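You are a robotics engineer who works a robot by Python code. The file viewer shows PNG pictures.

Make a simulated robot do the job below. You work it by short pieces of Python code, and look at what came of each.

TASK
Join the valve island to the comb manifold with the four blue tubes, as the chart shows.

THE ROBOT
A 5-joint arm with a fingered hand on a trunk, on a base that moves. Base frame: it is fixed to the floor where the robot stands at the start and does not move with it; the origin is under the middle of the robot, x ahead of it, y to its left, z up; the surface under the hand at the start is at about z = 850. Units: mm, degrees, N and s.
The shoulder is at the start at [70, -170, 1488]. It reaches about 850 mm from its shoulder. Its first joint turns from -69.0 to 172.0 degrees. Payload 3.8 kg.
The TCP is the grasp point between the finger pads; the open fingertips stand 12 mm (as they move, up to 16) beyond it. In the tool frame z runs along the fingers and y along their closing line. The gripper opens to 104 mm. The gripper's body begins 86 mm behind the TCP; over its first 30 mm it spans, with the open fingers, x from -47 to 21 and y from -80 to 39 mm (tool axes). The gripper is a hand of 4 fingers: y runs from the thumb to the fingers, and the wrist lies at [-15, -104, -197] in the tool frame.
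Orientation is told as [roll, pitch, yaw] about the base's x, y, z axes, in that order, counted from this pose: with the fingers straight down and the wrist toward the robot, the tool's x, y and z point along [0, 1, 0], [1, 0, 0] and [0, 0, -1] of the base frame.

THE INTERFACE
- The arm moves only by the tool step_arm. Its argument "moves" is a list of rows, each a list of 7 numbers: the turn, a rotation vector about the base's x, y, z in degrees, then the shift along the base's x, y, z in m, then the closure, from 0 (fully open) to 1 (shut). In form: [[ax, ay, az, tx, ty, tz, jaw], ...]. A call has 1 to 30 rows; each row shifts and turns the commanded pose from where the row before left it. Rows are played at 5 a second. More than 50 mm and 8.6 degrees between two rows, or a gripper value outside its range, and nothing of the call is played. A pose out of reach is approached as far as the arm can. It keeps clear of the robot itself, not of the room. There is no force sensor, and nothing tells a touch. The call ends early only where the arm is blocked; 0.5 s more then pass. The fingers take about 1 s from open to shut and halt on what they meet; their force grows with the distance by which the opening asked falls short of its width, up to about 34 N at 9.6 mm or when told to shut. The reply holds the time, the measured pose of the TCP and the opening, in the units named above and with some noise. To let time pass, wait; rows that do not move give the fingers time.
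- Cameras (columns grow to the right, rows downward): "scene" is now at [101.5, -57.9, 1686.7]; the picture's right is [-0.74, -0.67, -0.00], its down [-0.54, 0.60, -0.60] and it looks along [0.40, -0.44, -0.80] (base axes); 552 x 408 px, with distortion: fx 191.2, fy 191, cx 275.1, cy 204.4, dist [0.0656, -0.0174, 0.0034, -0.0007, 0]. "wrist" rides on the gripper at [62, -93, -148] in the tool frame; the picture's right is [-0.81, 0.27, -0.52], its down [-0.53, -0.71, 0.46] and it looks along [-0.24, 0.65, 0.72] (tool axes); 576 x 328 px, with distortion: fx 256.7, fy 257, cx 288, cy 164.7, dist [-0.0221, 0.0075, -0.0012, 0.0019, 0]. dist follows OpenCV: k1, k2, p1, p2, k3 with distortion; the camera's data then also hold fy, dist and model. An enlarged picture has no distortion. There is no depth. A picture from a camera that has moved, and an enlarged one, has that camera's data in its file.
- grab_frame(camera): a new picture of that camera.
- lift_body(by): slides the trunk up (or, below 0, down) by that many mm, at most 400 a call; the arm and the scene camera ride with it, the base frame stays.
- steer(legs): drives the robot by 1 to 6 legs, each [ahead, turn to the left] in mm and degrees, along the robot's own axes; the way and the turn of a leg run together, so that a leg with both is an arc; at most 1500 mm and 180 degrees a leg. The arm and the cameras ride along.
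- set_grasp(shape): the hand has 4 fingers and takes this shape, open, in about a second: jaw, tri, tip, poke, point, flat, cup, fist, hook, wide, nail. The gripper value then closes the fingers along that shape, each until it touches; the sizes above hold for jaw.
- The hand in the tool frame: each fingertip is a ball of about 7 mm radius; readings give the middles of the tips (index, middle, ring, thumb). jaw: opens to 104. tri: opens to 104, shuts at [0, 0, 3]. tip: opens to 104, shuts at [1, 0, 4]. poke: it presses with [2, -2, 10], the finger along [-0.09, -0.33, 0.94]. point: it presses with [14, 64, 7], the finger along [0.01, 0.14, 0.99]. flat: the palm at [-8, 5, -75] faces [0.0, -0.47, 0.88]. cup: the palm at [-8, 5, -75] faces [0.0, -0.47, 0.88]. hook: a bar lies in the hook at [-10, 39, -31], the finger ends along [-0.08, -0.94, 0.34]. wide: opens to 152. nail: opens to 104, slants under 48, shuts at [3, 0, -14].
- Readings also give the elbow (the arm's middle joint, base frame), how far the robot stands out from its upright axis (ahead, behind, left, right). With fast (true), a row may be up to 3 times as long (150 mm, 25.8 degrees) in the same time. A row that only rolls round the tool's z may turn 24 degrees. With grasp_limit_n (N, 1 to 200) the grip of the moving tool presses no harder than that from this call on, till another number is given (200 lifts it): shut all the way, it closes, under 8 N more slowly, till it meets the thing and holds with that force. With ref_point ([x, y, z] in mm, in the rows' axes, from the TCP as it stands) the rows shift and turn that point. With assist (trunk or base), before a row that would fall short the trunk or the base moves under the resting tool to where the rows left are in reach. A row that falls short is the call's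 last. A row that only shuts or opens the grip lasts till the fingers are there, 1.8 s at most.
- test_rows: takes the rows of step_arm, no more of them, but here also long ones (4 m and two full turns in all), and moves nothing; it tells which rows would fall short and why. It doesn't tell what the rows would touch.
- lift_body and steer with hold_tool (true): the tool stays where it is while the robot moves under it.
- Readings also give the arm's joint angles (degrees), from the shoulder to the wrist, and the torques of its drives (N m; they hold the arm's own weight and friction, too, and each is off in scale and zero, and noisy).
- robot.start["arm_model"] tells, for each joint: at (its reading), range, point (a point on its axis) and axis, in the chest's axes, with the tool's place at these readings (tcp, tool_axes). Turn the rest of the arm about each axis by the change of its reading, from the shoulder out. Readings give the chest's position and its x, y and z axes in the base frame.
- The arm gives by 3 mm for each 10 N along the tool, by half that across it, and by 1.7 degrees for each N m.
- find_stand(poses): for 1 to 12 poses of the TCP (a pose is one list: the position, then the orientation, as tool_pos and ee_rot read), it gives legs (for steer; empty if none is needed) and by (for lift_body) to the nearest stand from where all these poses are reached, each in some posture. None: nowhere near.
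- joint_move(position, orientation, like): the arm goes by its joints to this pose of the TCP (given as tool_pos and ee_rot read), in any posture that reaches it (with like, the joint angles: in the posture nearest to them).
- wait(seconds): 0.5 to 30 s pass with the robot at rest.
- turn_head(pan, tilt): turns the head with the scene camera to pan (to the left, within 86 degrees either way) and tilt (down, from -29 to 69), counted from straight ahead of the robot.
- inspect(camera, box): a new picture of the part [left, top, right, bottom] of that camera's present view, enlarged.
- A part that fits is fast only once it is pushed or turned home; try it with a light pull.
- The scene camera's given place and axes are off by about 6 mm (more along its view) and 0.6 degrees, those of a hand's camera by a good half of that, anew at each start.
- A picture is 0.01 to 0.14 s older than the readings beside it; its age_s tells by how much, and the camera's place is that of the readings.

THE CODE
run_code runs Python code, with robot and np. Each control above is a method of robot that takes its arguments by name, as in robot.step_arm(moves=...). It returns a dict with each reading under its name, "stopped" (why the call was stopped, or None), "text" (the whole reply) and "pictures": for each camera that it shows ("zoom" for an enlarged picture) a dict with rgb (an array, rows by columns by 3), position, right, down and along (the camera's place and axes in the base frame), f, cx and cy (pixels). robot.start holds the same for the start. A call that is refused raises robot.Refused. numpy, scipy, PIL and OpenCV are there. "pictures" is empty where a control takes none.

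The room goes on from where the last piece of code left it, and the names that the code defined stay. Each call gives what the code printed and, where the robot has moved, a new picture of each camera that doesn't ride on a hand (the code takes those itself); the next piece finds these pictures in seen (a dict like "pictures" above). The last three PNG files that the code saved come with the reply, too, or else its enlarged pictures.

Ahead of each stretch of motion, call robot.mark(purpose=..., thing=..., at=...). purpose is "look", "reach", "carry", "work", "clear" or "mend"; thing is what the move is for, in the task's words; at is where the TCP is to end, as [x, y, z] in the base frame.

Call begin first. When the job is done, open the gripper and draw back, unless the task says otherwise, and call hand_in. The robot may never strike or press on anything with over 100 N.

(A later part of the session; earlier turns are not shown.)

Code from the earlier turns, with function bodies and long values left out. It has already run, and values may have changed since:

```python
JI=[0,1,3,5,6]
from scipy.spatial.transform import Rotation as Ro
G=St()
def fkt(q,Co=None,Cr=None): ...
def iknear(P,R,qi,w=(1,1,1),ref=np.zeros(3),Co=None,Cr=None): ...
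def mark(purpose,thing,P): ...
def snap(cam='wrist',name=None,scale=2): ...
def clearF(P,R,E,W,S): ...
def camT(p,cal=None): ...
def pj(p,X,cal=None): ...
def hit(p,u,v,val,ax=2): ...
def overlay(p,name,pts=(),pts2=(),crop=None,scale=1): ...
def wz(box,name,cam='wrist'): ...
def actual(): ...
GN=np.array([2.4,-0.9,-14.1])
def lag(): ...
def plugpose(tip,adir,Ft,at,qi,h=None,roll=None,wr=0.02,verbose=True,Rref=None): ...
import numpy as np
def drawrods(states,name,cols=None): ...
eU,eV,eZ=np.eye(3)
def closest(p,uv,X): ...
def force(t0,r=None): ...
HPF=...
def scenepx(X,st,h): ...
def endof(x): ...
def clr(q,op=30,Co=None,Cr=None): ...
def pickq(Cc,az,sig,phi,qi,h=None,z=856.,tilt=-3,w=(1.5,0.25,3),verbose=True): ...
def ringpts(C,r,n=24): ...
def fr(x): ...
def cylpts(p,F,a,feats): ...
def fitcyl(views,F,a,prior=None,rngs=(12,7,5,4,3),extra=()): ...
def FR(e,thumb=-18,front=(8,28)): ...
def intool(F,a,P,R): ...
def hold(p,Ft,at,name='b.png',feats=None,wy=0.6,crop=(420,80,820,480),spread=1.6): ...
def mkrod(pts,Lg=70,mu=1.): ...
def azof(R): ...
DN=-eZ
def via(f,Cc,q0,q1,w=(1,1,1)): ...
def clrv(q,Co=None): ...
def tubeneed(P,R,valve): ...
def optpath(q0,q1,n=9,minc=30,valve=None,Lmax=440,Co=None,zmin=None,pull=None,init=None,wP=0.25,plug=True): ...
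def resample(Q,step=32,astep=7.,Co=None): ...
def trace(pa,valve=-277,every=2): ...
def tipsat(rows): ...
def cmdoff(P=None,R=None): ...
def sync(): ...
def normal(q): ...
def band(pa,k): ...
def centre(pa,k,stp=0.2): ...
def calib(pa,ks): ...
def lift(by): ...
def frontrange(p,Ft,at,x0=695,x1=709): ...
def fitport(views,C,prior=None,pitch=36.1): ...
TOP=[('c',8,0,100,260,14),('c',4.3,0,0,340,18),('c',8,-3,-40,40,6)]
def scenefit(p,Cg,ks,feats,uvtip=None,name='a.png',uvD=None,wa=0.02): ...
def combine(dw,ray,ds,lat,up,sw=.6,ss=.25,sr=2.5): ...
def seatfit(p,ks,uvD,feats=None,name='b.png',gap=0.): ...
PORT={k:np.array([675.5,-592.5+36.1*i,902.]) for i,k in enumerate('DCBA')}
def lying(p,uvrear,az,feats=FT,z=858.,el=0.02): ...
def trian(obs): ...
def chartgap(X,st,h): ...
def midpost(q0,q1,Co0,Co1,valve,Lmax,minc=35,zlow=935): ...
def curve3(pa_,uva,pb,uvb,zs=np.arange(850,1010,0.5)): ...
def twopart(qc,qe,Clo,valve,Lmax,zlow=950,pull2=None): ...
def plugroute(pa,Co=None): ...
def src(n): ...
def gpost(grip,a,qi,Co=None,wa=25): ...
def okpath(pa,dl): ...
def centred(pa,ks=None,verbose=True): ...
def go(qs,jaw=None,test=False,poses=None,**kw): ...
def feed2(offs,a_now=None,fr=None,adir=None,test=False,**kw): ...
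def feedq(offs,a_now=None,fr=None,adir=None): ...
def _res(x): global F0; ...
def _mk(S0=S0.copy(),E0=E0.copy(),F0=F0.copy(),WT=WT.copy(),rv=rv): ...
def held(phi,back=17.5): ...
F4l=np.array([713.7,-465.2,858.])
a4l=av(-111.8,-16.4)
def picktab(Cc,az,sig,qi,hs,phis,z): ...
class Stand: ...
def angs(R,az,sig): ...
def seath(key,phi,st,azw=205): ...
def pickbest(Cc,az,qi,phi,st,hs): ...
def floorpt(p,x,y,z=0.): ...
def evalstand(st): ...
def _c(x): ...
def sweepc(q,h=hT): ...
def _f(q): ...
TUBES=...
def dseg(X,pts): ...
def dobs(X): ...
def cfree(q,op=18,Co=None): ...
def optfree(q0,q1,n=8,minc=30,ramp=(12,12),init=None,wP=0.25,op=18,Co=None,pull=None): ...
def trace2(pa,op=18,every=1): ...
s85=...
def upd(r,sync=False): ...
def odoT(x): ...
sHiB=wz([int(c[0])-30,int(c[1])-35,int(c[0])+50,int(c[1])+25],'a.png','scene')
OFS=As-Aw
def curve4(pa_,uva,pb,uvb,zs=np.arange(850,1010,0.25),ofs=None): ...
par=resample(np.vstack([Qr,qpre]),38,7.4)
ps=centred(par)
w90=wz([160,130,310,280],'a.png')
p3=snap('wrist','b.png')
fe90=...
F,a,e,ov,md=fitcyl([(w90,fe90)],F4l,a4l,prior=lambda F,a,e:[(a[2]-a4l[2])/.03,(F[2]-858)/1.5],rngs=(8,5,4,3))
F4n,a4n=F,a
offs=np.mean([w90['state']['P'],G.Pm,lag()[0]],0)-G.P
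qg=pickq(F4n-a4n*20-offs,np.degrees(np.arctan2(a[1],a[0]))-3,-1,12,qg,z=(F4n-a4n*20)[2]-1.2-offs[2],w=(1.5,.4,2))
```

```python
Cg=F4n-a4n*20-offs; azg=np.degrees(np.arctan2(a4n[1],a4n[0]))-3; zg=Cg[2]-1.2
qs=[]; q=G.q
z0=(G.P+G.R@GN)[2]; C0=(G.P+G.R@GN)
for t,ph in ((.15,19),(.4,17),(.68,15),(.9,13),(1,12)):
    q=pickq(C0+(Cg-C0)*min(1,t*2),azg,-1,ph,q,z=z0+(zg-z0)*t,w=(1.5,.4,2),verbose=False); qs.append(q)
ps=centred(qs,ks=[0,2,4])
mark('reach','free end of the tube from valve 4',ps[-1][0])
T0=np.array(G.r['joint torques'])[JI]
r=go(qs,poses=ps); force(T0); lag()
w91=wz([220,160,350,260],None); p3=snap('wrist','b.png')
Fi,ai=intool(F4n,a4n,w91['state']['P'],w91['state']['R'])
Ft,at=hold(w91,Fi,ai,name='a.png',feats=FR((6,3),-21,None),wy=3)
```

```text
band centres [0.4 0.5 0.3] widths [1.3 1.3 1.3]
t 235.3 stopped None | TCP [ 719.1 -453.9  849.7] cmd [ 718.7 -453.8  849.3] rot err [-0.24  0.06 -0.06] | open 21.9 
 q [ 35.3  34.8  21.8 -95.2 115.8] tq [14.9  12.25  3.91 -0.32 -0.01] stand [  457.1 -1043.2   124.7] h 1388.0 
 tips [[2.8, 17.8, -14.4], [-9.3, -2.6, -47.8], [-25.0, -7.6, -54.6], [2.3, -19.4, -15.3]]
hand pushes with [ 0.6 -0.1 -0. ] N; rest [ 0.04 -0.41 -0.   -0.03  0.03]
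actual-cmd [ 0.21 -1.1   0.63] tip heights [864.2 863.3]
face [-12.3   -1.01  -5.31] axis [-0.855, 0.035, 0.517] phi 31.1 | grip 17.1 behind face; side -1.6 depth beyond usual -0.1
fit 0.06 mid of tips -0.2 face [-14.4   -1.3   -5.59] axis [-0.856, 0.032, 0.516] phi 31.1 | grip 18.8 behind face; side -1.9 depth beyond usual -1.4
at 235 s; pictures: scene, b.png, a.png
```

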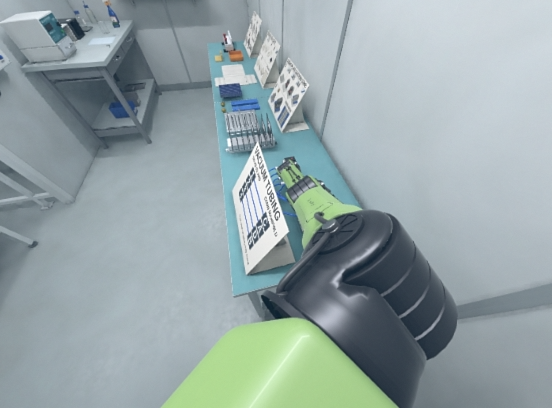

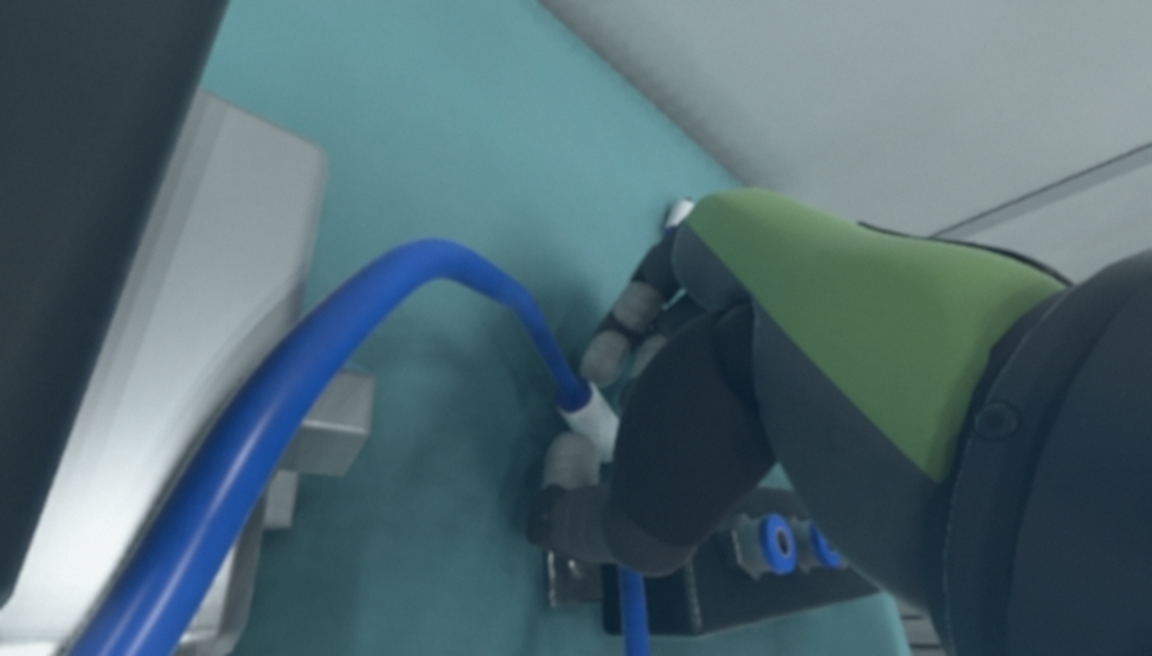

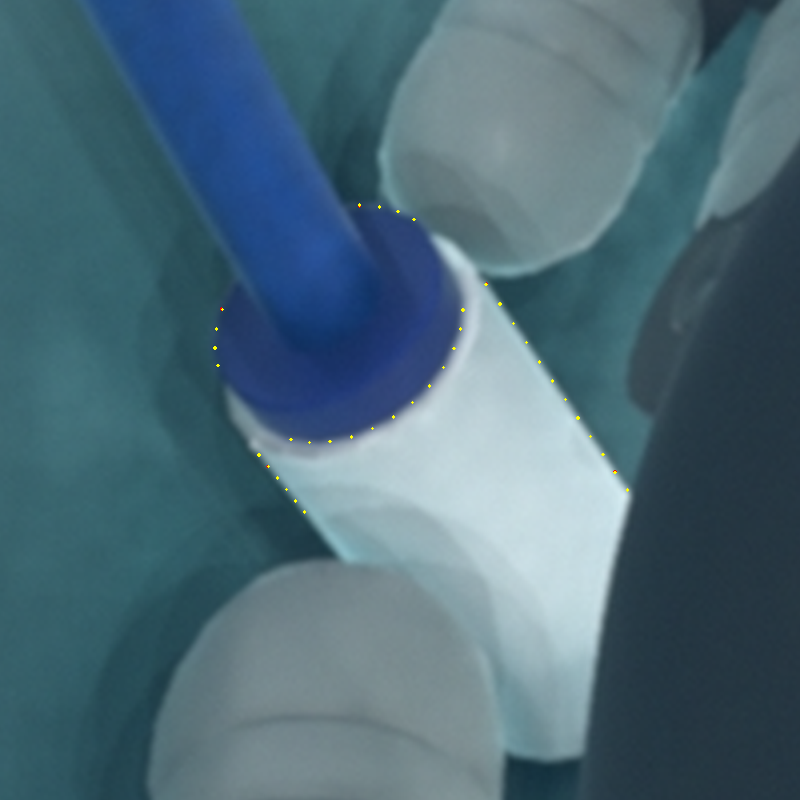

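```python
r=go([G.q,G.q],poses=[(G.P,G.R)]*2,jaw=[1,1],grasp_limit_n=6)
w92=wz([220,160,350,260],None)
Ft,at=hold(w92,Ft,at,name='a.png',feats=FR((6,3),-21,frontrange(w92,Ft,at))); force(T0)
```

```text
t 236.8 stopped None | TCP [ 719.4 -453.5  849.9] cmd [ 718.7 -453.8  849.3] rot err [-0.24  0.06 -0.06] | open 9.0 
 q [ 35.4  34.8  21.7 -95.1 115.8] tq [14.09 11.8   4.05 -0.31  0.03] stand [  457.1 -1043.2   124.7] h 1388.0 
 tips [[2.8, 11.4, -14.3], [-9.4, -2.6, -53.4], [-25.7, -6.6, -61.3], [3.4, -13.5, -14.9]]
fit 0.08 mid of tips -0.4 face [-14.36  -0.41  -4.73] axis [-0.85, 0.015, 0.526] phi 31.7 | grip 19.2 behind face; side -0.7 depth beyond usual -0.8
hand pushes with [ 1.4 -0.3 -1.2] N; rest [-0.16 -0.91  0.45 -0.08  0.06]
at 237 s; pictures: scene, a.png
```

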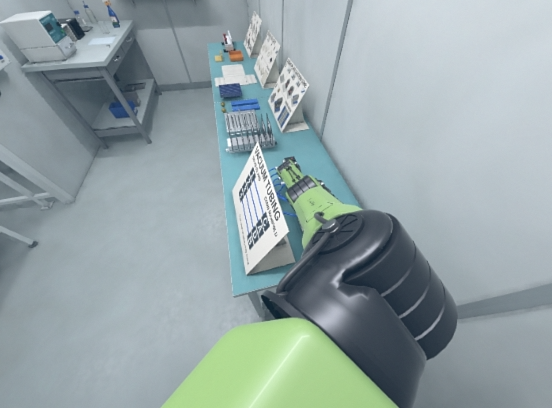

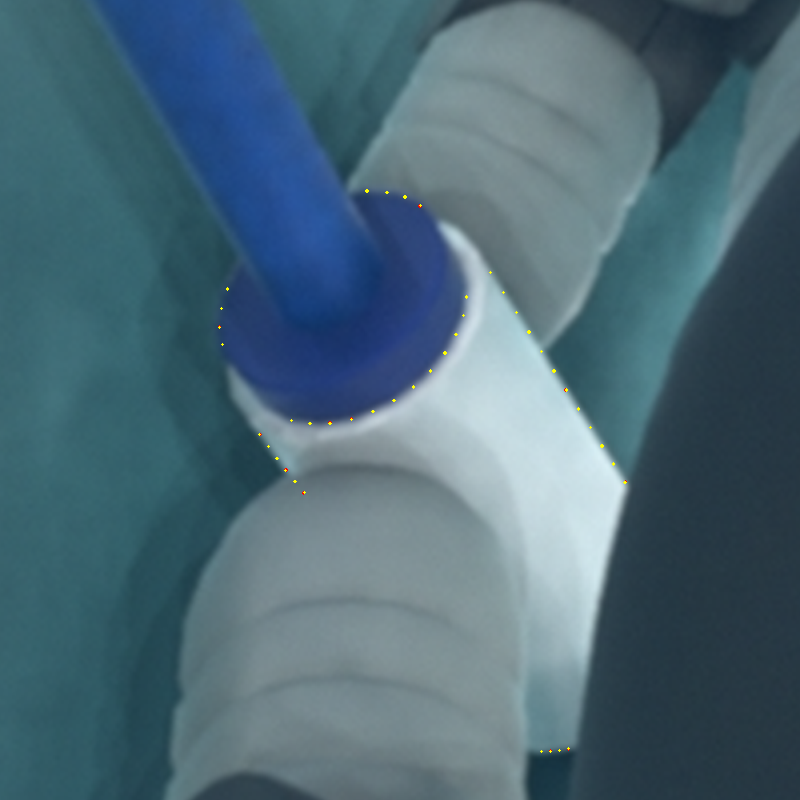

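```python
TUBES.pop()   # tube 4 is now in the hand
Ftr,atr=Ft.copy(),at.copy()
qc=iknear(G.P,G.R,G.q)[0]; aw=G.R@at; g0=fkt(qc)[0]+fkt(qc)[1]@GN
qx=[]; q=qc
for o_ in (-aw*6+[0,0,.5],-aw*15+[0,0,1.5],-aw*24+[0,0,4],-aw*30+[0,0,14]):
    q=gpost(g0+o_,aw,q,wa=15); qx.append(q)
trace(qx,-313,1)
Fp,ap=held(26,19)
with Stand(G.st):
    pass
for h in (1255,1270,1285):
    q=plugpose(PORT['B']+[0,0,-13.5],DN,Fp,ap,np.array([-45,76,65,80,128.]),h=h,verbose=False); Co=np.r_[G.Co[:2],h]; P,R,E,W,S=fkt(q,Co); dd=clearF(P,R,E,W,S)
    print(h,q.round(0),round(azof(R)),chartgap(PORT['B'],G.st,h),[(i,int(dd[i].argmin()),int(dd[i].min())) for i in range(len(dd)) if dd[i].min()<36])
```

```text
[ 722. -443.  865.] az -113 el -19 [ 36.  35.  21. -95. 115.] W [ 631. -374. 1043.] [18. 28.  6.] 234
[ 725. -435.  869.] az -113 el -19 [ 38.  36.  18. -92. 114.] W [ 639. -369. 1050.] [26. 18.  6.] 234
[ 729. -427.  874.] az -113 el -19 [ 41.  37.  15. -90. 112.] W [ 646. -364. 1058.] [34. 28.  6.] 235
[ 731. -422.  886.] az -113 el -19 [ 40.  37.  17. -93. 111.] W [ 647. -358. 1069.] [39. 19.  5.] 236
[ 731. -422.  886.] az -113 el -19 [ 40.  37.  17. -93. 111.] W [ 647. -358. 1069.] [39. 19.  5.] 236
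1255 [-42.  76.  65.  71. 124.] 212 66.5 [(16, 6, 21), (17, 7, 25), (18, 6, 29), (20, 7, 10), (21, 7, 14), (22, 7, 25), (25, 7, 21), (26, 7, 10)]
1270 [-42.  74.  65.  68. 124.] 209 69.4 [(16, 6, 23), (17, 7, 26), (18, 6, 30), (20, 7, 8), (21, 7, 14), (22, 7, 26), (25, 7, 21), (26, 7, 12)]
1285 [-41.  71.  65.  64. 123.] 205 72.0 [(16, 6, 25), (17, 7, 28), (18, 6, 31), (20, 7, 6), (21, 7, 14), (22, 7, 26), (25, 7, 21), (26, 6, 14)]
at 237 s; pictures: none, as the robot has not moved
```

```python
Ft,at=held(28,19)
qe=plugpose(PORT['B']+[0,0,130],DN,Ft,at,np.array([-45,76,65,80,128.]))
def pull4(t,g,R): return max(g[1]+415,0)*1.5+max(g[0]-775,0)*1.0
Q4=optpath(qx[-1],qe,n=10,minc=35,valve=-313,Lmax=400,pull=pull4,wP=0.4)
pa4=resample(np.vstack([qx[2],Q4]),32,7.2); trace(pa4,-313,2); print(len(pa4))
p4=[(647,-313,894),(617,-313,894),(575,-318,885),(535,-335,870),(528,-365,860),(560,-385,860),(595,-372,880),(620,-345,910),(655,-335,928),(690,-340,928),(715,-358,917),(730,-385,897),(733,-409,877),tuple(F4n-a4n*30),tuple(F4n)]
rr=mkrod(p4); wps=plugroute(qx+pa4[2::2]+[pa4[-1]])+plugroute([qe],np.r_[G.Co[:2],1280])
S=rr.carry(wps,end=1,other=True); drawrods(S[::max(1,len(S)//8)]+[S[-1]],'a.png')
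```

```text
q [-43.9  79.7  64.7  72.5 122.2] miss 0.0 rel [  0.   62.  143.6] clear [42.7 11.   3. ]
[ 728. -425.  881.] az -116 el -15 [ 42.  37.  14. -91. 112.] W [ 646. -360. 1064.] [36. 28.  6.] 236
[ 741. -417.  900.] az -106 el -14 [ 34.  38.  31. -98. 105.] W [ 645. -361. 1080.] [43. 19.  5.] 239
[ 749. -416.  914.] az -92 el -14 [  23.   40.   49. -101.   97.] W [ 637. -382. 1090.] [47. 20.  6.] 238
[ 754. -414.  919.] az -77 el -16 [ 13.  42.  64. -98.  92.] W [ 632. -417. 1091.] [45. 20.  6.] 233
[ 754. -414.  920.] az -63 el -19 [  3.  44.  75. -92.  90.] W [ 633. -456. 1088.] [40. 20.  6.] 225
[ 752. -414.  921.] az -48 el -21 [ -6.  47.  84. -82.  89.] W [ 644. -493. 1084.] [37. 20.  6.] 218
[ 747. -413.  922.] az -33 el -23 [-15.  51.  89. -70.  89.] W [ 663. -524. 1080.] [34. 23.  8.] 211
[ 739. -413.  923.] az -19 el -25 [-24.  57.  91. -55.  90.] W [ 689. -546. 1079.] [31. 23.  7.] 206
[ 729. -413.  924.] az -5 el -29 [-31.  62.  91. -38.  92.] W [ 721. -555. 1081.] [35. 20.  6.] 204
[ 718. -416.  929.] az 6 el -34 [-37.  68.  88. -20.  95.] W [ 756. -552. 1087.] [38. 21.  5.] 207
[ 708. -424.  940.] az 16 el -42 [-41.  73.  83.  -1.  99.] W [ 788. -541. 1096.] [43. 20.  7.] 219
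[ 699. -437.  957.] az 23 el -51 [-43.  76.  77.  17. 104.] W [ 817. -528. 1107.] [52.  4.  3.] 243
[ 692. -456.  984.] az 29 el -62 [-44.  78.  72.  35. 109.] W [ 843. -516. 1119.] [54.  4.  3.] 279
[ 685. -482. 1018.] az 34 el -74 [-45.  80.  68.  53. 115.] W [ 862. -507. 1130.] [50. 28.  7.] 324
[ 678. -510. 1052.] az 38 el -86 [-44.  80.  65.  68. 120.] W [ 872. -503. 1135.] [45. 11.  3.] 366
[ 676. -520. 1065.] az -142 el -90 [-44.  80.  65.  73. 122.] W [ 874. -502. 1136.] [43. 11.  3.] 381
[ 676. -520. 1065.] az -142 el -90 [-44.  80.  65.  73. 122.] W [ 874. -502. 1136.] [43. 11.  3.] 381
31
at 237 s; pictures: a.png
```

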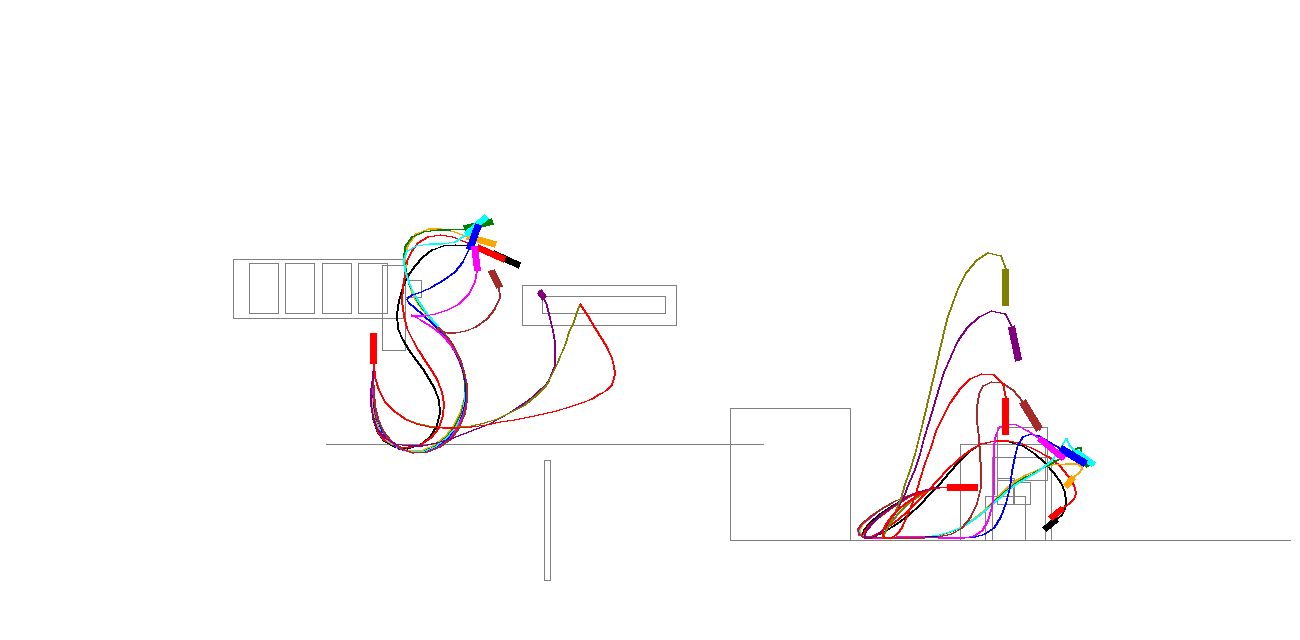

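```python
t1c=curve4(s85,[(565,290),(540,228),(490,165),(420,115),(330,68),(230,28),(160,3)],sHiB,[(458,525),(455,495),(440,470),(420,452),(370,412),(300,365),(220,315),(130,268),(30,215)],zs=np.arange(900,1030,.25),ofs=np.zeros(3))-OFS
t3c=curve4(s85,[(697,490),(680,425),(630,360),(560,315),(470,277),(380,250),(300,233)],sHiB,[(497,635),(492,600),(470,572),(430,545),(380,520),(300,493),(200,472),(100,447)],zs=np.arange(900,1030,.25),ofs=np.zeros(3))-OFS
for q in pa4[6:20:2]:
    P,R=fkt(q)[:2]; print((P+R@HPF[11]).round(0))
```

```text
(565, 290) [[668.6, -556.3, 951.5]]
(540, 228) [[664.1, -553.1, 962.5]]
(490, 165) [[654.5, -551.2, 976.5]]
(420, 115) [[646.1, -544.7, 983.0]]
(330, 68) [[637.1, -534.8, 986.0]]
(230, 28) [[628.6, -522.2, 985.2]]
(160, 3) [[622.5, -513.4, 984.2]]
(697, 490) [[666.5, -595.7, 952.0]]
(680, 425) [[662.7, -592.9, 963.8]]
(630, 360) [[653.5, -590.2, 977.5]]
(560, 315) [[643.7, -586.0, 985.8]]
(470, 277) [[632.7, -580.0, 991.2]]
(380, 250) [[620.6, -576.3, 997.2]]
(300, 233) [[611.1, -571.7, 999.5]]
[ 627. -347. 1036.]
[ 613. -386. 1036.]
[ 607. -427. 1036.]
[ 611. -467. 1035.]
[ 623. -501. 1037.]
[ 645. -527. 1044.]
[ 672. -542. 1058.]
at 237 s; pictures: none, as the robot has not moved
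```

```python
TUBES[0]=np.vstack([[675.8,-556.2,930],t1c,[605,-460,965],[580,-380,925]]); TUBES[1]=np.vstack([[675.8,-592.3,930],t3c,[585,-545,990]])
print(min(clr(q,10)[0] for q in pa4[3:]))
ps=centred(qx[:3],ks=[0,2])
mark('carry','free end of the tube from valve 4',ps[-1][0])
r=go(qx[:3],poses=ps,grasp_limit_n=12)
w93=wz([220,160,350,260],None); p3=snap('wrist','b.png'); wq=wz([250,200,370,328],'c.png')
Ft,at=hold(w93,Ftr,atr,name='a.png',feats=FR((6,3),-21,frontrange(w93,Ftr,atr)))
```

```text
33.73650912796297
band centres [0.4  0.55] widths [1.3 1.2]
t 237.9 stopped None | TCP [ 724.4 -433.1  861.7] cmd [ 726.8 -434.4  862.1] rot err [-0.24 -0.   -0.16] | open 7.1 
 q [ 40.5  36.7  15.3 -90.2 111.8] tq [14.3  11.06  3.84 -0.32  0.  ] stand [  457.  -1043.1   124.7] h 1388.0 
 tips [[3.8, 10.2, -13.0], [-9.3, -1.9, -59.2], [-24.5, -4.6, -64.8], [3.2, -13.6, -14.7]]
fit 0.08 mid of tips -1.1 face [-13.88  -0.9   -4.68] axis [-0.841, 0.015, 0.54] phi 32.7 | grip 18.8 behind face; side -1.2 depth beyond usual -0.9
at 238 s; pictures: scene, b.png, c.png, a.png
```

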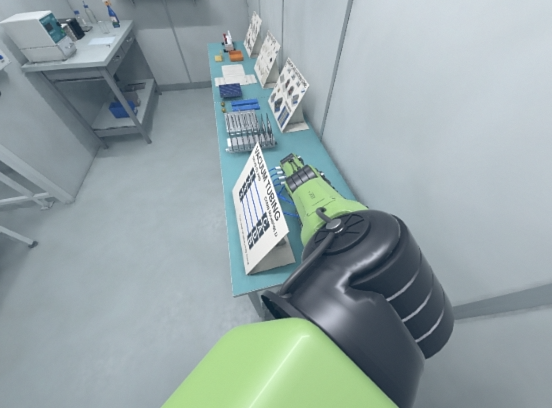

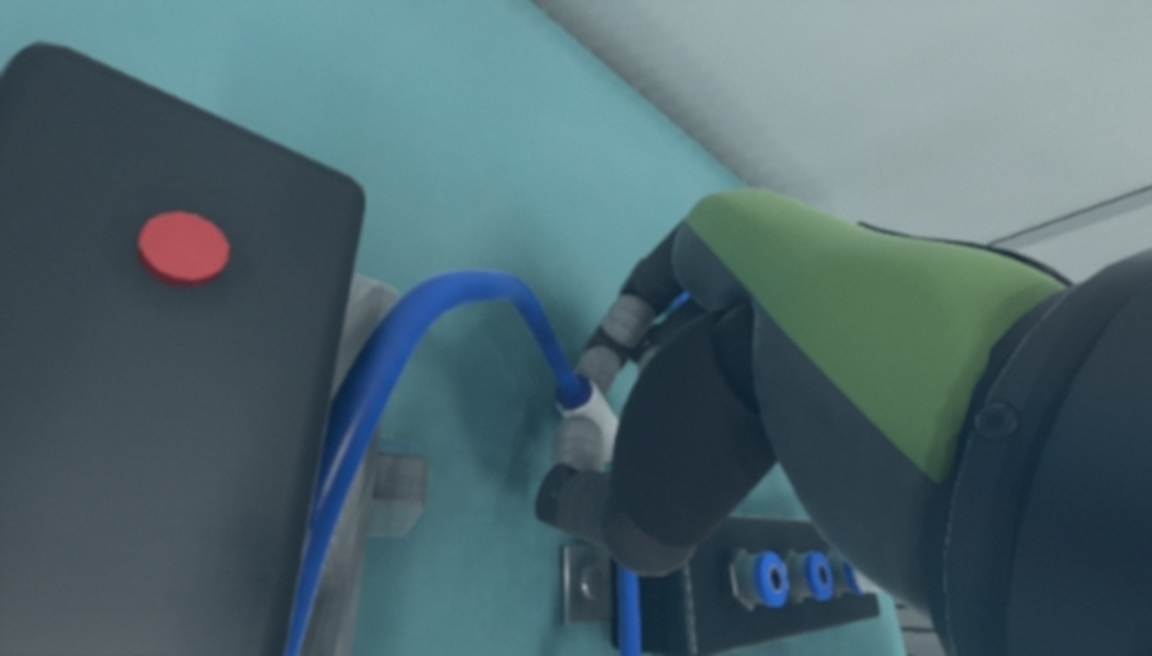

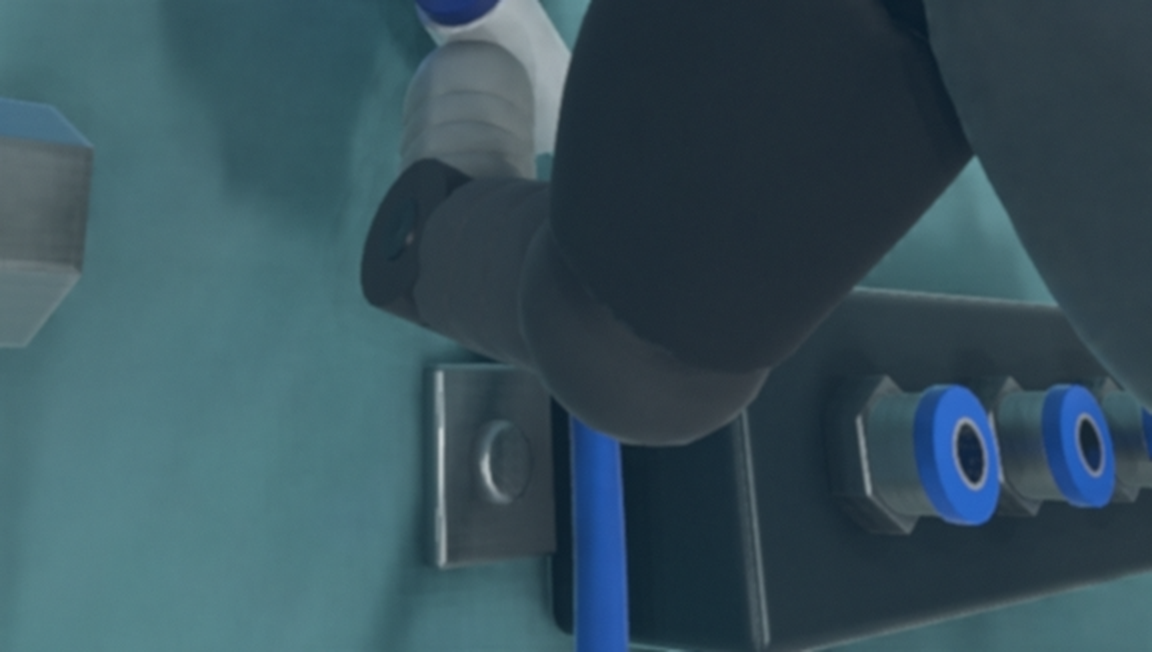

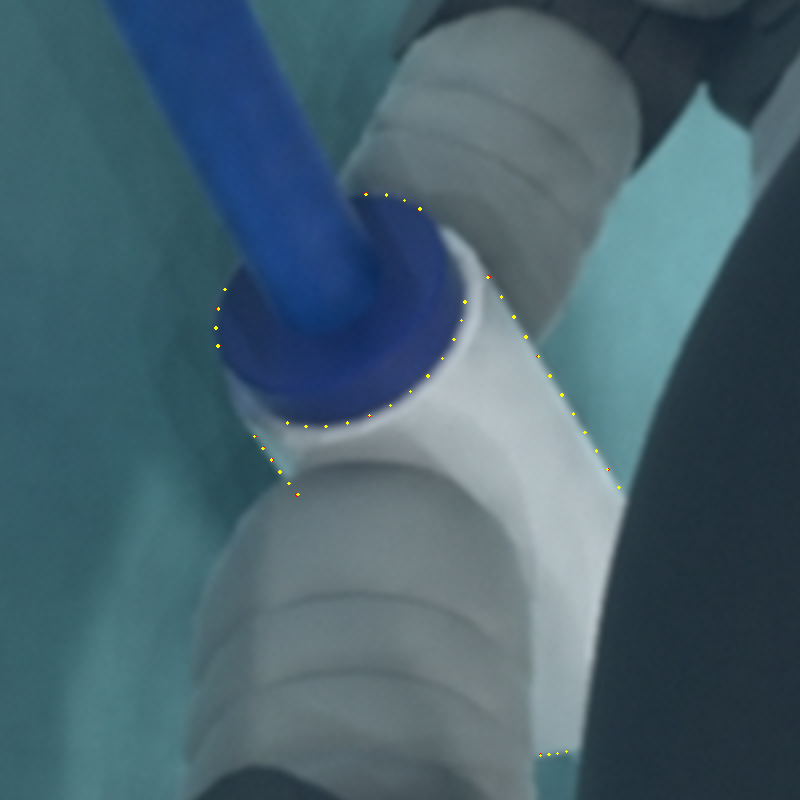

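```python
ps=centred(pa4[:30] if len(pa4)<=30 else pa4[1:])
pa=pa4[:30] if len(pa4)<=30 else pa4[1:]
if ps is not None:
    go(pa,poses=ps,test=True)
    mark('carry','free end of the tube from valve 4',ps[-1][0])
    r=go(pa,poses=ps,grasp_limit_n=12)
    w94=wz([220,160,350,260],None); p3=snap('wrist','b.png'); s94=wz([262,155,362,230],'c.png','scene')
    Fg_,ag_=held(28,19)
    Ft,at=hold(w94,Fg_,ag_,name='a.png',feats=FR((6,3),-21,frontrange(w94,Fg_,ag_)))
```

```text
band centres [ 0.4   0.3   0.2   0.15  0.05 -0.1  -0.15 -0.25 -0.15 -0.2   0.15] widths [1.3 1.5 1.7 1.8 2.1 2.4 1.2 1.1 1.1 1.2 2. ]
[ 7.1 25.4] every row is in reach
fingertips at the last pose, as now bent (base frame): [[409.0, -736.0, 1065.0], [457.0, -737.0, 1076.0], [470.0, -737.0, 1064.0], [416.0, -758.0, 1066.0]]
t 244.5 stopped None | TCP [ 665.7 -525.6 1057.9] cmd [ 666.6 -525.4 1055.8] rot err [ 0.04 -0.05 -0.39] | open 6.4 
 q [-43.8  79.6  64.6  72.3 122.4] tq [ 3.49 15.03 -0.87  0.4  -0.06] stand [  457.6 -1043.3   124.7] h 1388.0 
 tips [[6.4, 8.8, -13.3], [-9.3, -1.9, -59.2], [-25.8, -3.5, -65.2], [3.9, -13.1, -15.1]]
fit 0.1 mid of tips -1.5 face [-11.52  -1.29  -3.97] axis [-0.81, 0.022, 0.586] phi 35.9 | grip 17.2 behind face; side -1.7 depth beyond usual 0.1
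at 244 s; pictures: scene, b.png, c.png, a.png
```

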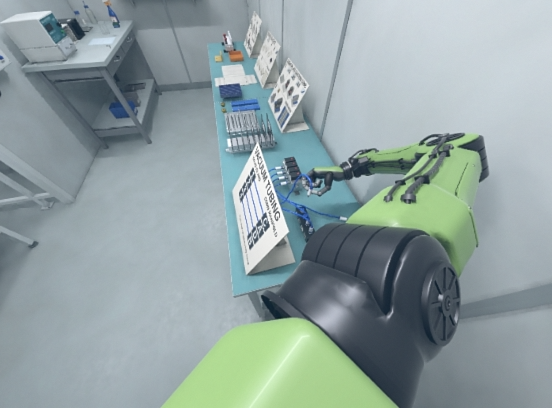

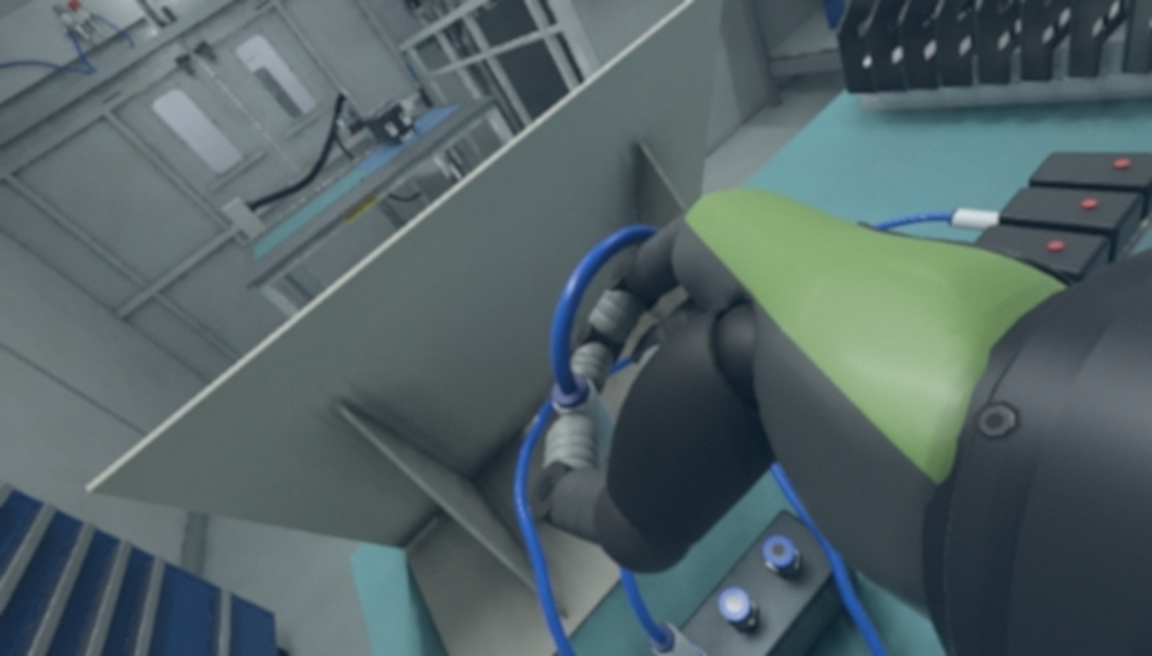

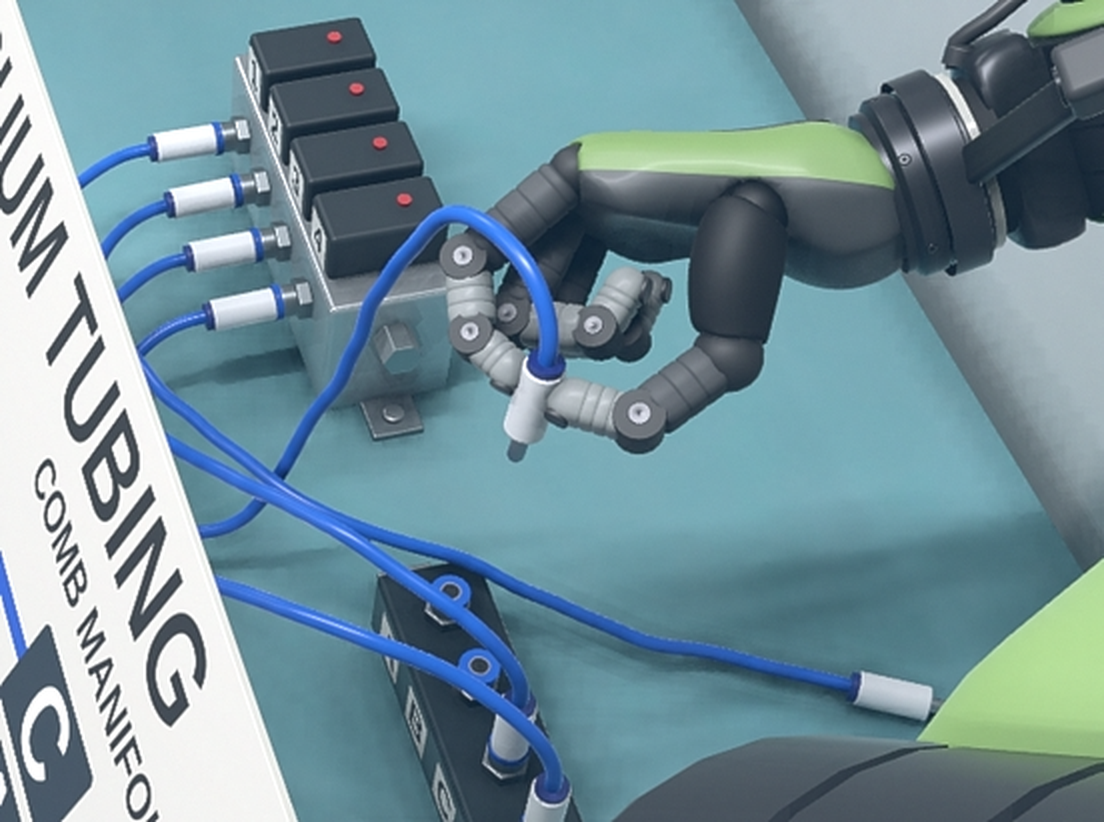

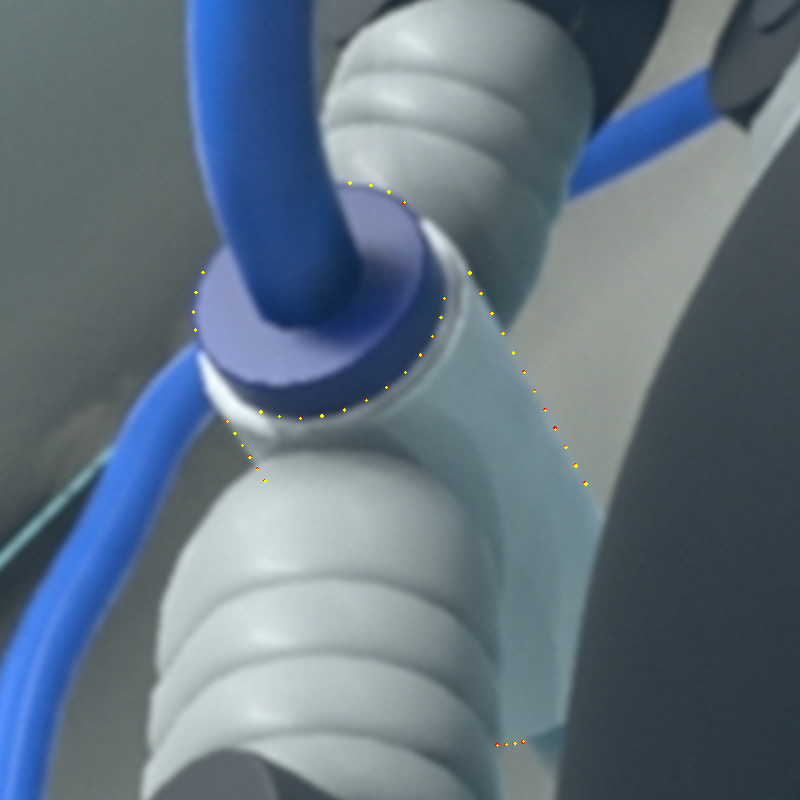

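```python
wP=wz([340,255,420,325],'a.png'); wP['rs']=1.
print(pj(wP,np.array([PORT['A'],PORT['B']])))
for h in (1275,1290,1305,1320):
    q=plugpose(PORT['B']+[0,0,-13.5],DN,Ft,at,G.q,h=h,verbose=False); Co=np.r_[G.Co[:2],h]; P,R,E,W,S=fkt(q,Co); dd=clearF(P,R,E,W,S)
    print(h,q.round(0),round(azof(R)),[(i,int(dd[i].argmin()),int(dd[i].min())) for i in range(len(dd)) if dd[i].min()<30])
print('tip now',G.P+G.R@(Ft+at*13.5),G.R@at)
for dz in (0,30,60,90,105): print(dz,clrv(G.q,G.Co-[0,0,dz])[0].round(0),clrv(G.q,G.Co-[0,0,dz])[1].round(0))
```

```text
[[669.86 201.24]
 [464.26 448.25]]
1275 [-47.  81.  69.  63. 117.] 216 [(16, 7, 23), (17, 7, 26), (20, 7, 10), (21, 7, 12), (22, 7, 26), (25, 7, 21), (26, 7, 10)]
1290 [-47.  78.  69.  59. 118.] 211 [(16, 7, 26), (17, 7, 27), (20, 7, 7), (21, 7, 12), (22, 7, 26), (25, 7, 21), (26, 7, 13)]
1305 [-46.  75.  70.  55. 118.] 207 [(16, 7, 28), (17, 7, 29), (20, 7, 5), (21, 7, 12), (22, 7, 27), (25, 7, 21), (26, 7, 16)]
1320 [-45.  72.  71.  51. 118.] 203 [(20, 7, 2), (21, 7, 12), (22, 7, 28), (25, 7, 21), (26, 7, 18)]
tip now [ 672.9  -521.97 1034.14] [-0.12 -0.06 -0.99]
0 [129. 207. 431.  42. 194. 166. 157.  84. 103.] [144. 231. 486. 274. 176. 202. 139.  48.  98.]
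30 [142. 187. 429.  42. 164. 148. 127.  59.  88.] [157. 216. 484. 274. 146. 187. 109.  27.  93.]
60 [157. 169. 428.  42. 134. 131.  97.  39.  80.] [172. 204. 484. 274. 116. 176.  79.  20.  93.]
90 [172. 154. 428.  42. 104. 117.  67.  23.  79.] [187. 196. 484. 274.  86. 170.  49.  21.  93.]
105 [170. 149. 428.  42.  89. 111.  52.  18.  79.] [194. 193. 484. 274.  71. 169.  34.  18.  93.]
at 244 s; pictures: a.png
```

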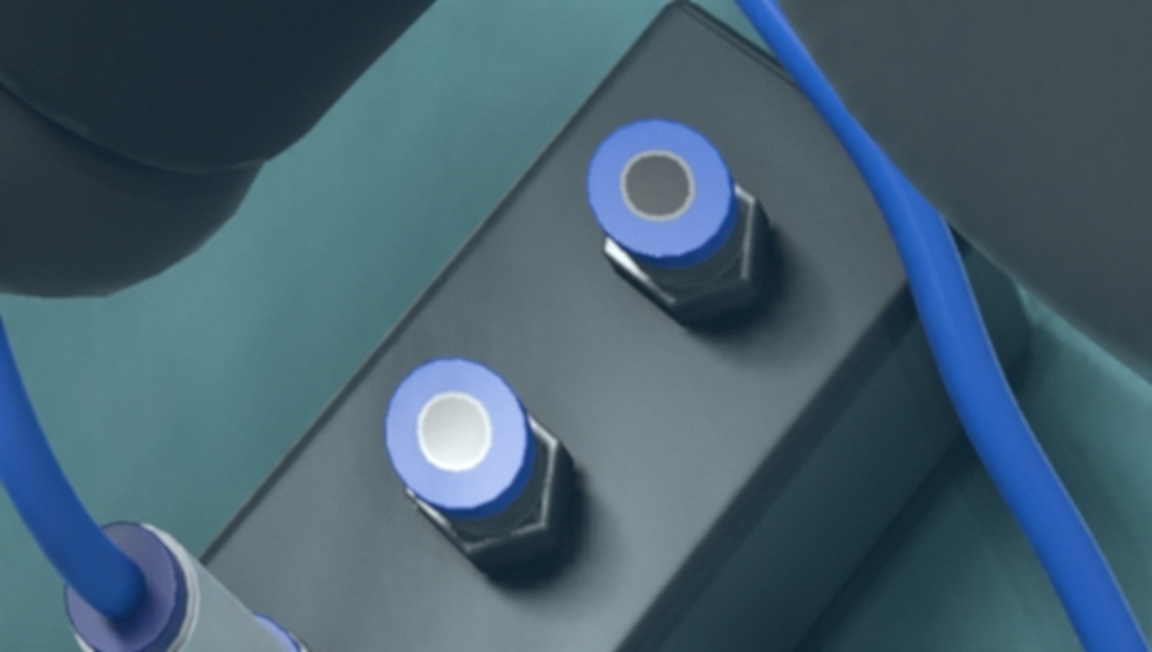

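```python
Bw,ov,md=fitport([(wP,0,TOP),(wP,1,TOP)],closest(wP,(455,432),PORT['B']),prior=lambda x:[(x[2]-902)/1.5]); print('B by wrist',Bw,md,'reading-cmd',wP['state']['P']-G.P)
P,R=wP['state']['P'],wP['state']['R']; dwP=P+R@(Ft+at*13.5)-Bw; rayP=Bw-camT(wP)[0]; rayP/=np.linalg.norm(rayP); print(dwP,rayP); tipP=G.P+G.R@(Ft+at*13.5); Bcmd=tipP-dwP; print('B in commanded frame',Bcmd)
mark('carry','free end of the tube from valve 4',G.P+[0,0,-93])
r=lift(-93)
w95=wz([220,160,350,260],None); p3=snap('wrist','b.png')
Ft,at=hold(w95,Ft,at,name='a.png',feats=FR((6,3),-21,frontrange(w95,Ft,at)))
c=scenepx(PORT['B']+[0,0,22],G.st,G.hfix); print(c); BX=[int(c[0])-23,int(c[1])-17,int(c[0])+23,int(c[1])+17]
s95=wz(BX,'c.png','scene')
```

```text
B by wrist [ 673.2  -519.67  901.52] 0.27335795227741466 reading-cmd [-2.85 -0.05  2.13]
[ -3.06  -2.4  134.77] [-0.41  0.07 -0.91]
B in commanded frame [ 675.96 -519.57  899.37]
resync [-1.65 -1.54  2.22]
t 246.1 stopped None | TCP [ 665.1 -525.8  964.4] cmd [ 665.  -526.9  965. ] rot err [ 0.07 -0.27 -0.39] | open 6.5 
 q [-43.8  79.5  64.7  72.1 122.3] tq [ 2.29 14.49 -0.86  0.36 -0.04] stand [  456.7 -1043.5   124.7] h 1295.0 
 tips [[6.1, 8.8, -14.0], [-9.3, -1.9, -59.2], [-25.8, -3.5, -65.2], [6.1, -12.0, -14.9]]
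fit 0.34 mid of tips -1.0 face [-10.95  -1.97  -2.72] axis [-0.806, -0.043, 0.59] phi 36.2 | grip 17.5 behind face; side -1.2 depth beyond usual 1.3
[310. 198.]
at 247 s; pictures: scene, b.png, a.png, c.png
```

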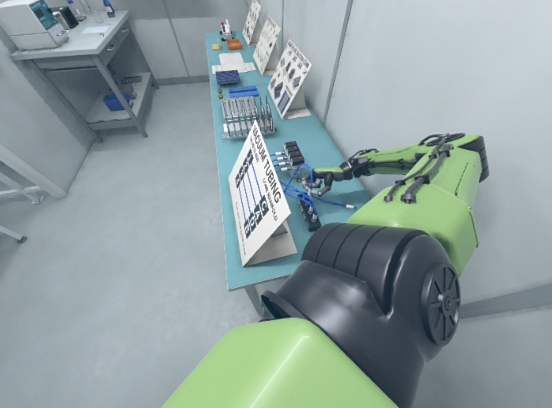

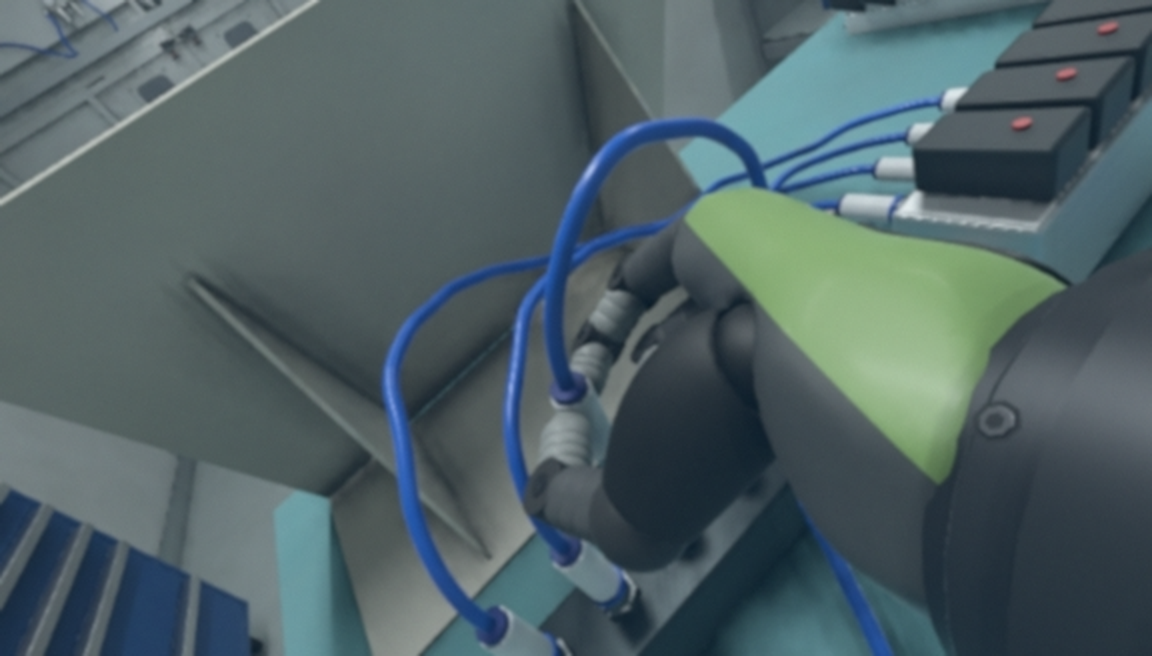

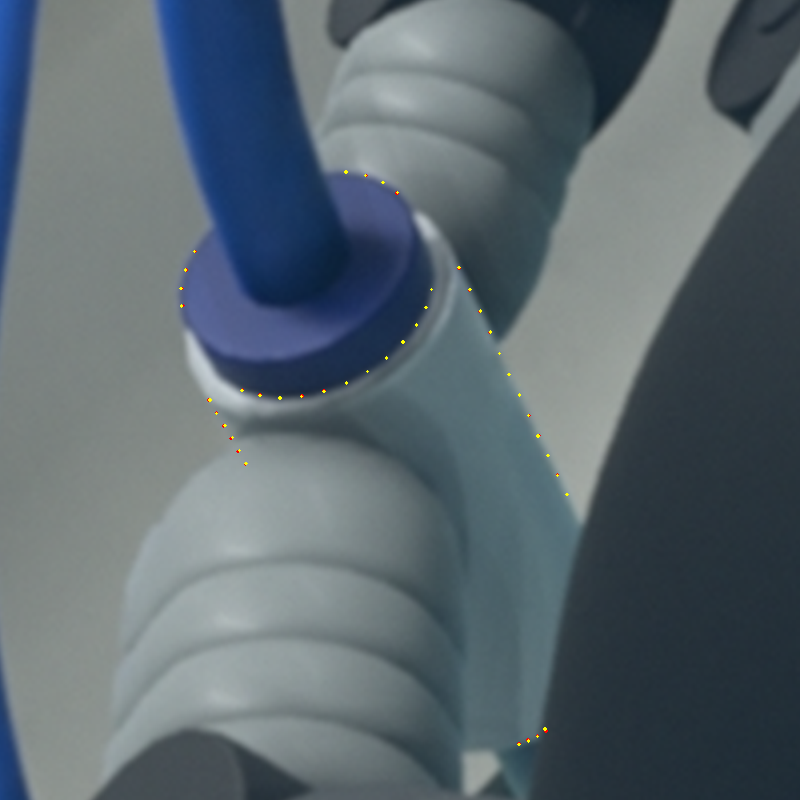

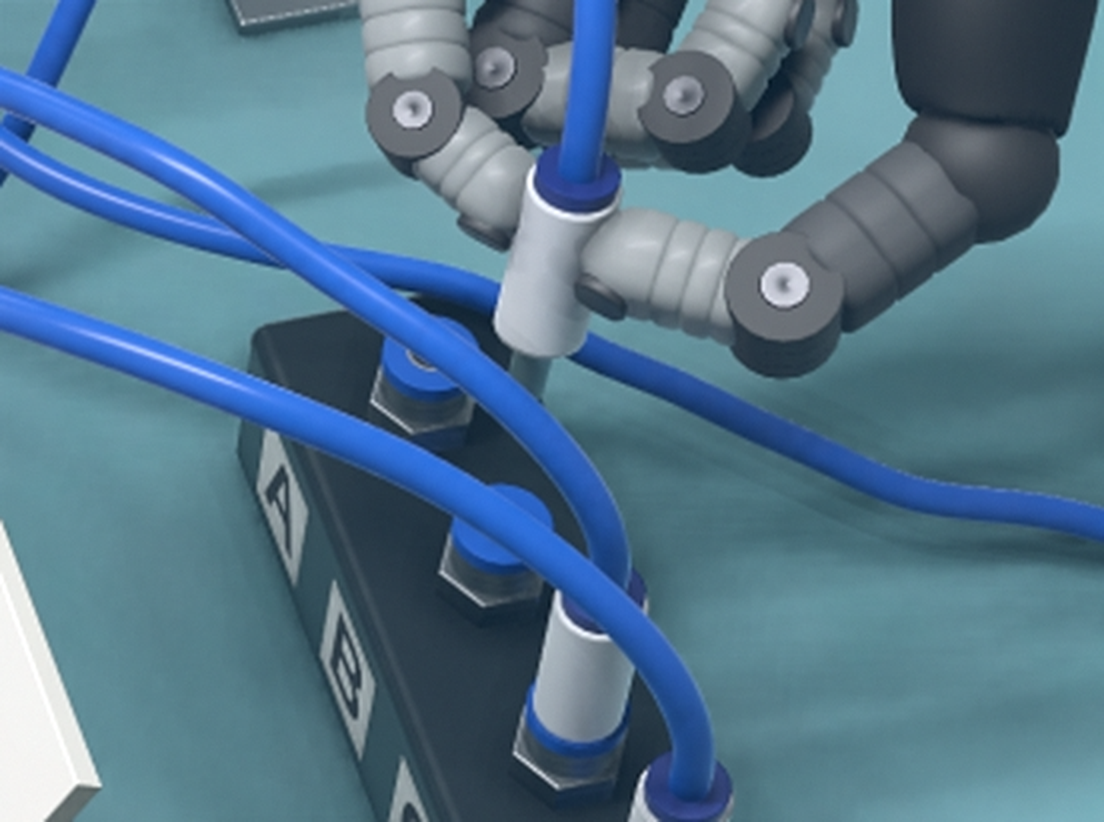

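```python
def masked(p,F,a,feats,occ):
    out=[]
    for ft in feats:
        if ft[0]=='s': one=[('s',ft[1],s,s,ft[4],1) for s in np.linspace(ft[2],ft[3],ft[5])]
        else: one=[('c',ft[1],ft[2],t,t,1) for t in np.linspace(ft[3],ft[4],ft[5])]
        uv=pj(p,cylpts(p,np.array(F,float),np.array(a,float),one)[0]); k=(uv[:,0]>8)&(uv[:,1]>8)&(uv[:,0]<2*p['rgb'].shape[1]-8)&(uv[:,1]<2*p['rgb'].shape[0]-8)
        for pts,hw in occ: k&=dseg(uv,np.array(pts,float))>hw
        out+=[f for f,m in zip(one,k) if m]
    return out
OCC=[([(0,310),(200,385),(400,470),(520,540),(620,615),(680,700),(697,780)],32),([(0,88),(150,160),(300,255),(430,345),(540,435),(595,510),(612,590)],30)]
PFREE=[('c',8,0,95,265,24),('c',4.3,0,0,345,24),('c',8,-3,-75,75,14)]
PFULL=[('c',8,0,75,95,3),('c',8,0,-95,-75,3),('c',8,-3,-75,75,14)]
def scenefit2(p,uvB,ks,occ,uvface,fing,name='a.png',pl=None,wa=.03):
    p['rs']=0.7; C0=hit(p,*uvB,904)
    for it in range(2):
        vs=[(p,k,masked(p,C0+eV*k*36.1,eZ,ft,occ+fing)) for k,ft in ks]; C0,ov,md=fitport([v for v in vs if v[2]],C0,prior=lambda x:[(x[2]-904)/.05])
    a0=G.R@at; zf=(G.P+G.R@Ft)[2]+2; Fg=hit(p,*uvface,zf); a=a0
    for it in range(2):
        fe=masked(p,Fg,a,pl or [('s',7,-26,-2,1,13),('s',7,-26,-2,-1,13),('c',7,0,-70,70,12),('c',6,-28,-60,60,10),('c',6,-31,95,135,4),('c',6,-31,225,265,4)],occ+fing)
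        Fg,a,e,o2,m2=fitcyl([(p,fe)],Fg,a,prior=lambda F,a,e:np.r_[(F[2]-zf)/.05,np.cross(a,a0)/wa],rngs=(10,6,4,3))
    c=pj(p,(C0+Fg)/2); overlay(p,name,np.vstack([o_[0] for o_ in ov]),o2[0][0],crop=(c[0]-250,max(0,c[1]-290),c[0]+250,c[1]+330),scale=2)
    oc,_=camT(p); w_=C0-oc; w_/=np.linalg.norm(w_); lat=np.cross(w_,eZ); lat/=np.linalg.norm(lat); up=np.cross(lat,w_); d=Fg+a*13.5-C0
    print('scene: port',C0.round(2),round(md,2),'| plug fit',round(m2,2),'axis',a.round(3).tolist(),'| tip-port across %.2f up %.2f'%(d@lat,d@up),'lat',lat.round(2),'up',up.round(2)); return d,lat,up,C0,a
ds,lat,up,Cs,aS=scenefit2(s95,(502,522),[(0,PFREE),(1,PFREE),(-1,PFULL)],OCC,(540,325),[([(600,250),(610,300),(700,280)],40),([(480,200),(500,225)],28)])
FH=[('s',7,-26.5,-25.5,1,2),('s',7,-26,-3,-1,14),('c',6,-28,-60,60,12),('c',6,-31,100,135,4),('c',6,-31,225,260,4),('c',7,0,*frontrange(w95,Ft,at,655,668),4)]
Ft,at=hold(w95,Ft,at,name='b.png',feats=FH); print(G.R@at)
wD=wz([260,250,340,320],'c.png')
```

```text
scene: port [ 671.39 -520.82  904.  ] 0.15 | plug fit 0.14 axis [-0.074, -0.107, -0.992] | tip-port across -1.28 up 20.50 lat [ 0.88 -0.48  0.  ] up [0.38 0.69 0.62]
fit 0.11 mid of tips -1.0 face [-10.65  -2.14  -2.95] axis [-0.802, -0.039, 0.596] phi 36.6 | grip 17.2 behind face; side -1.5 depth beyond usual 1.2
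[-0.1  -0.12 -0.99]
at 247 s; pictures: a.png, b.png, c.png
```

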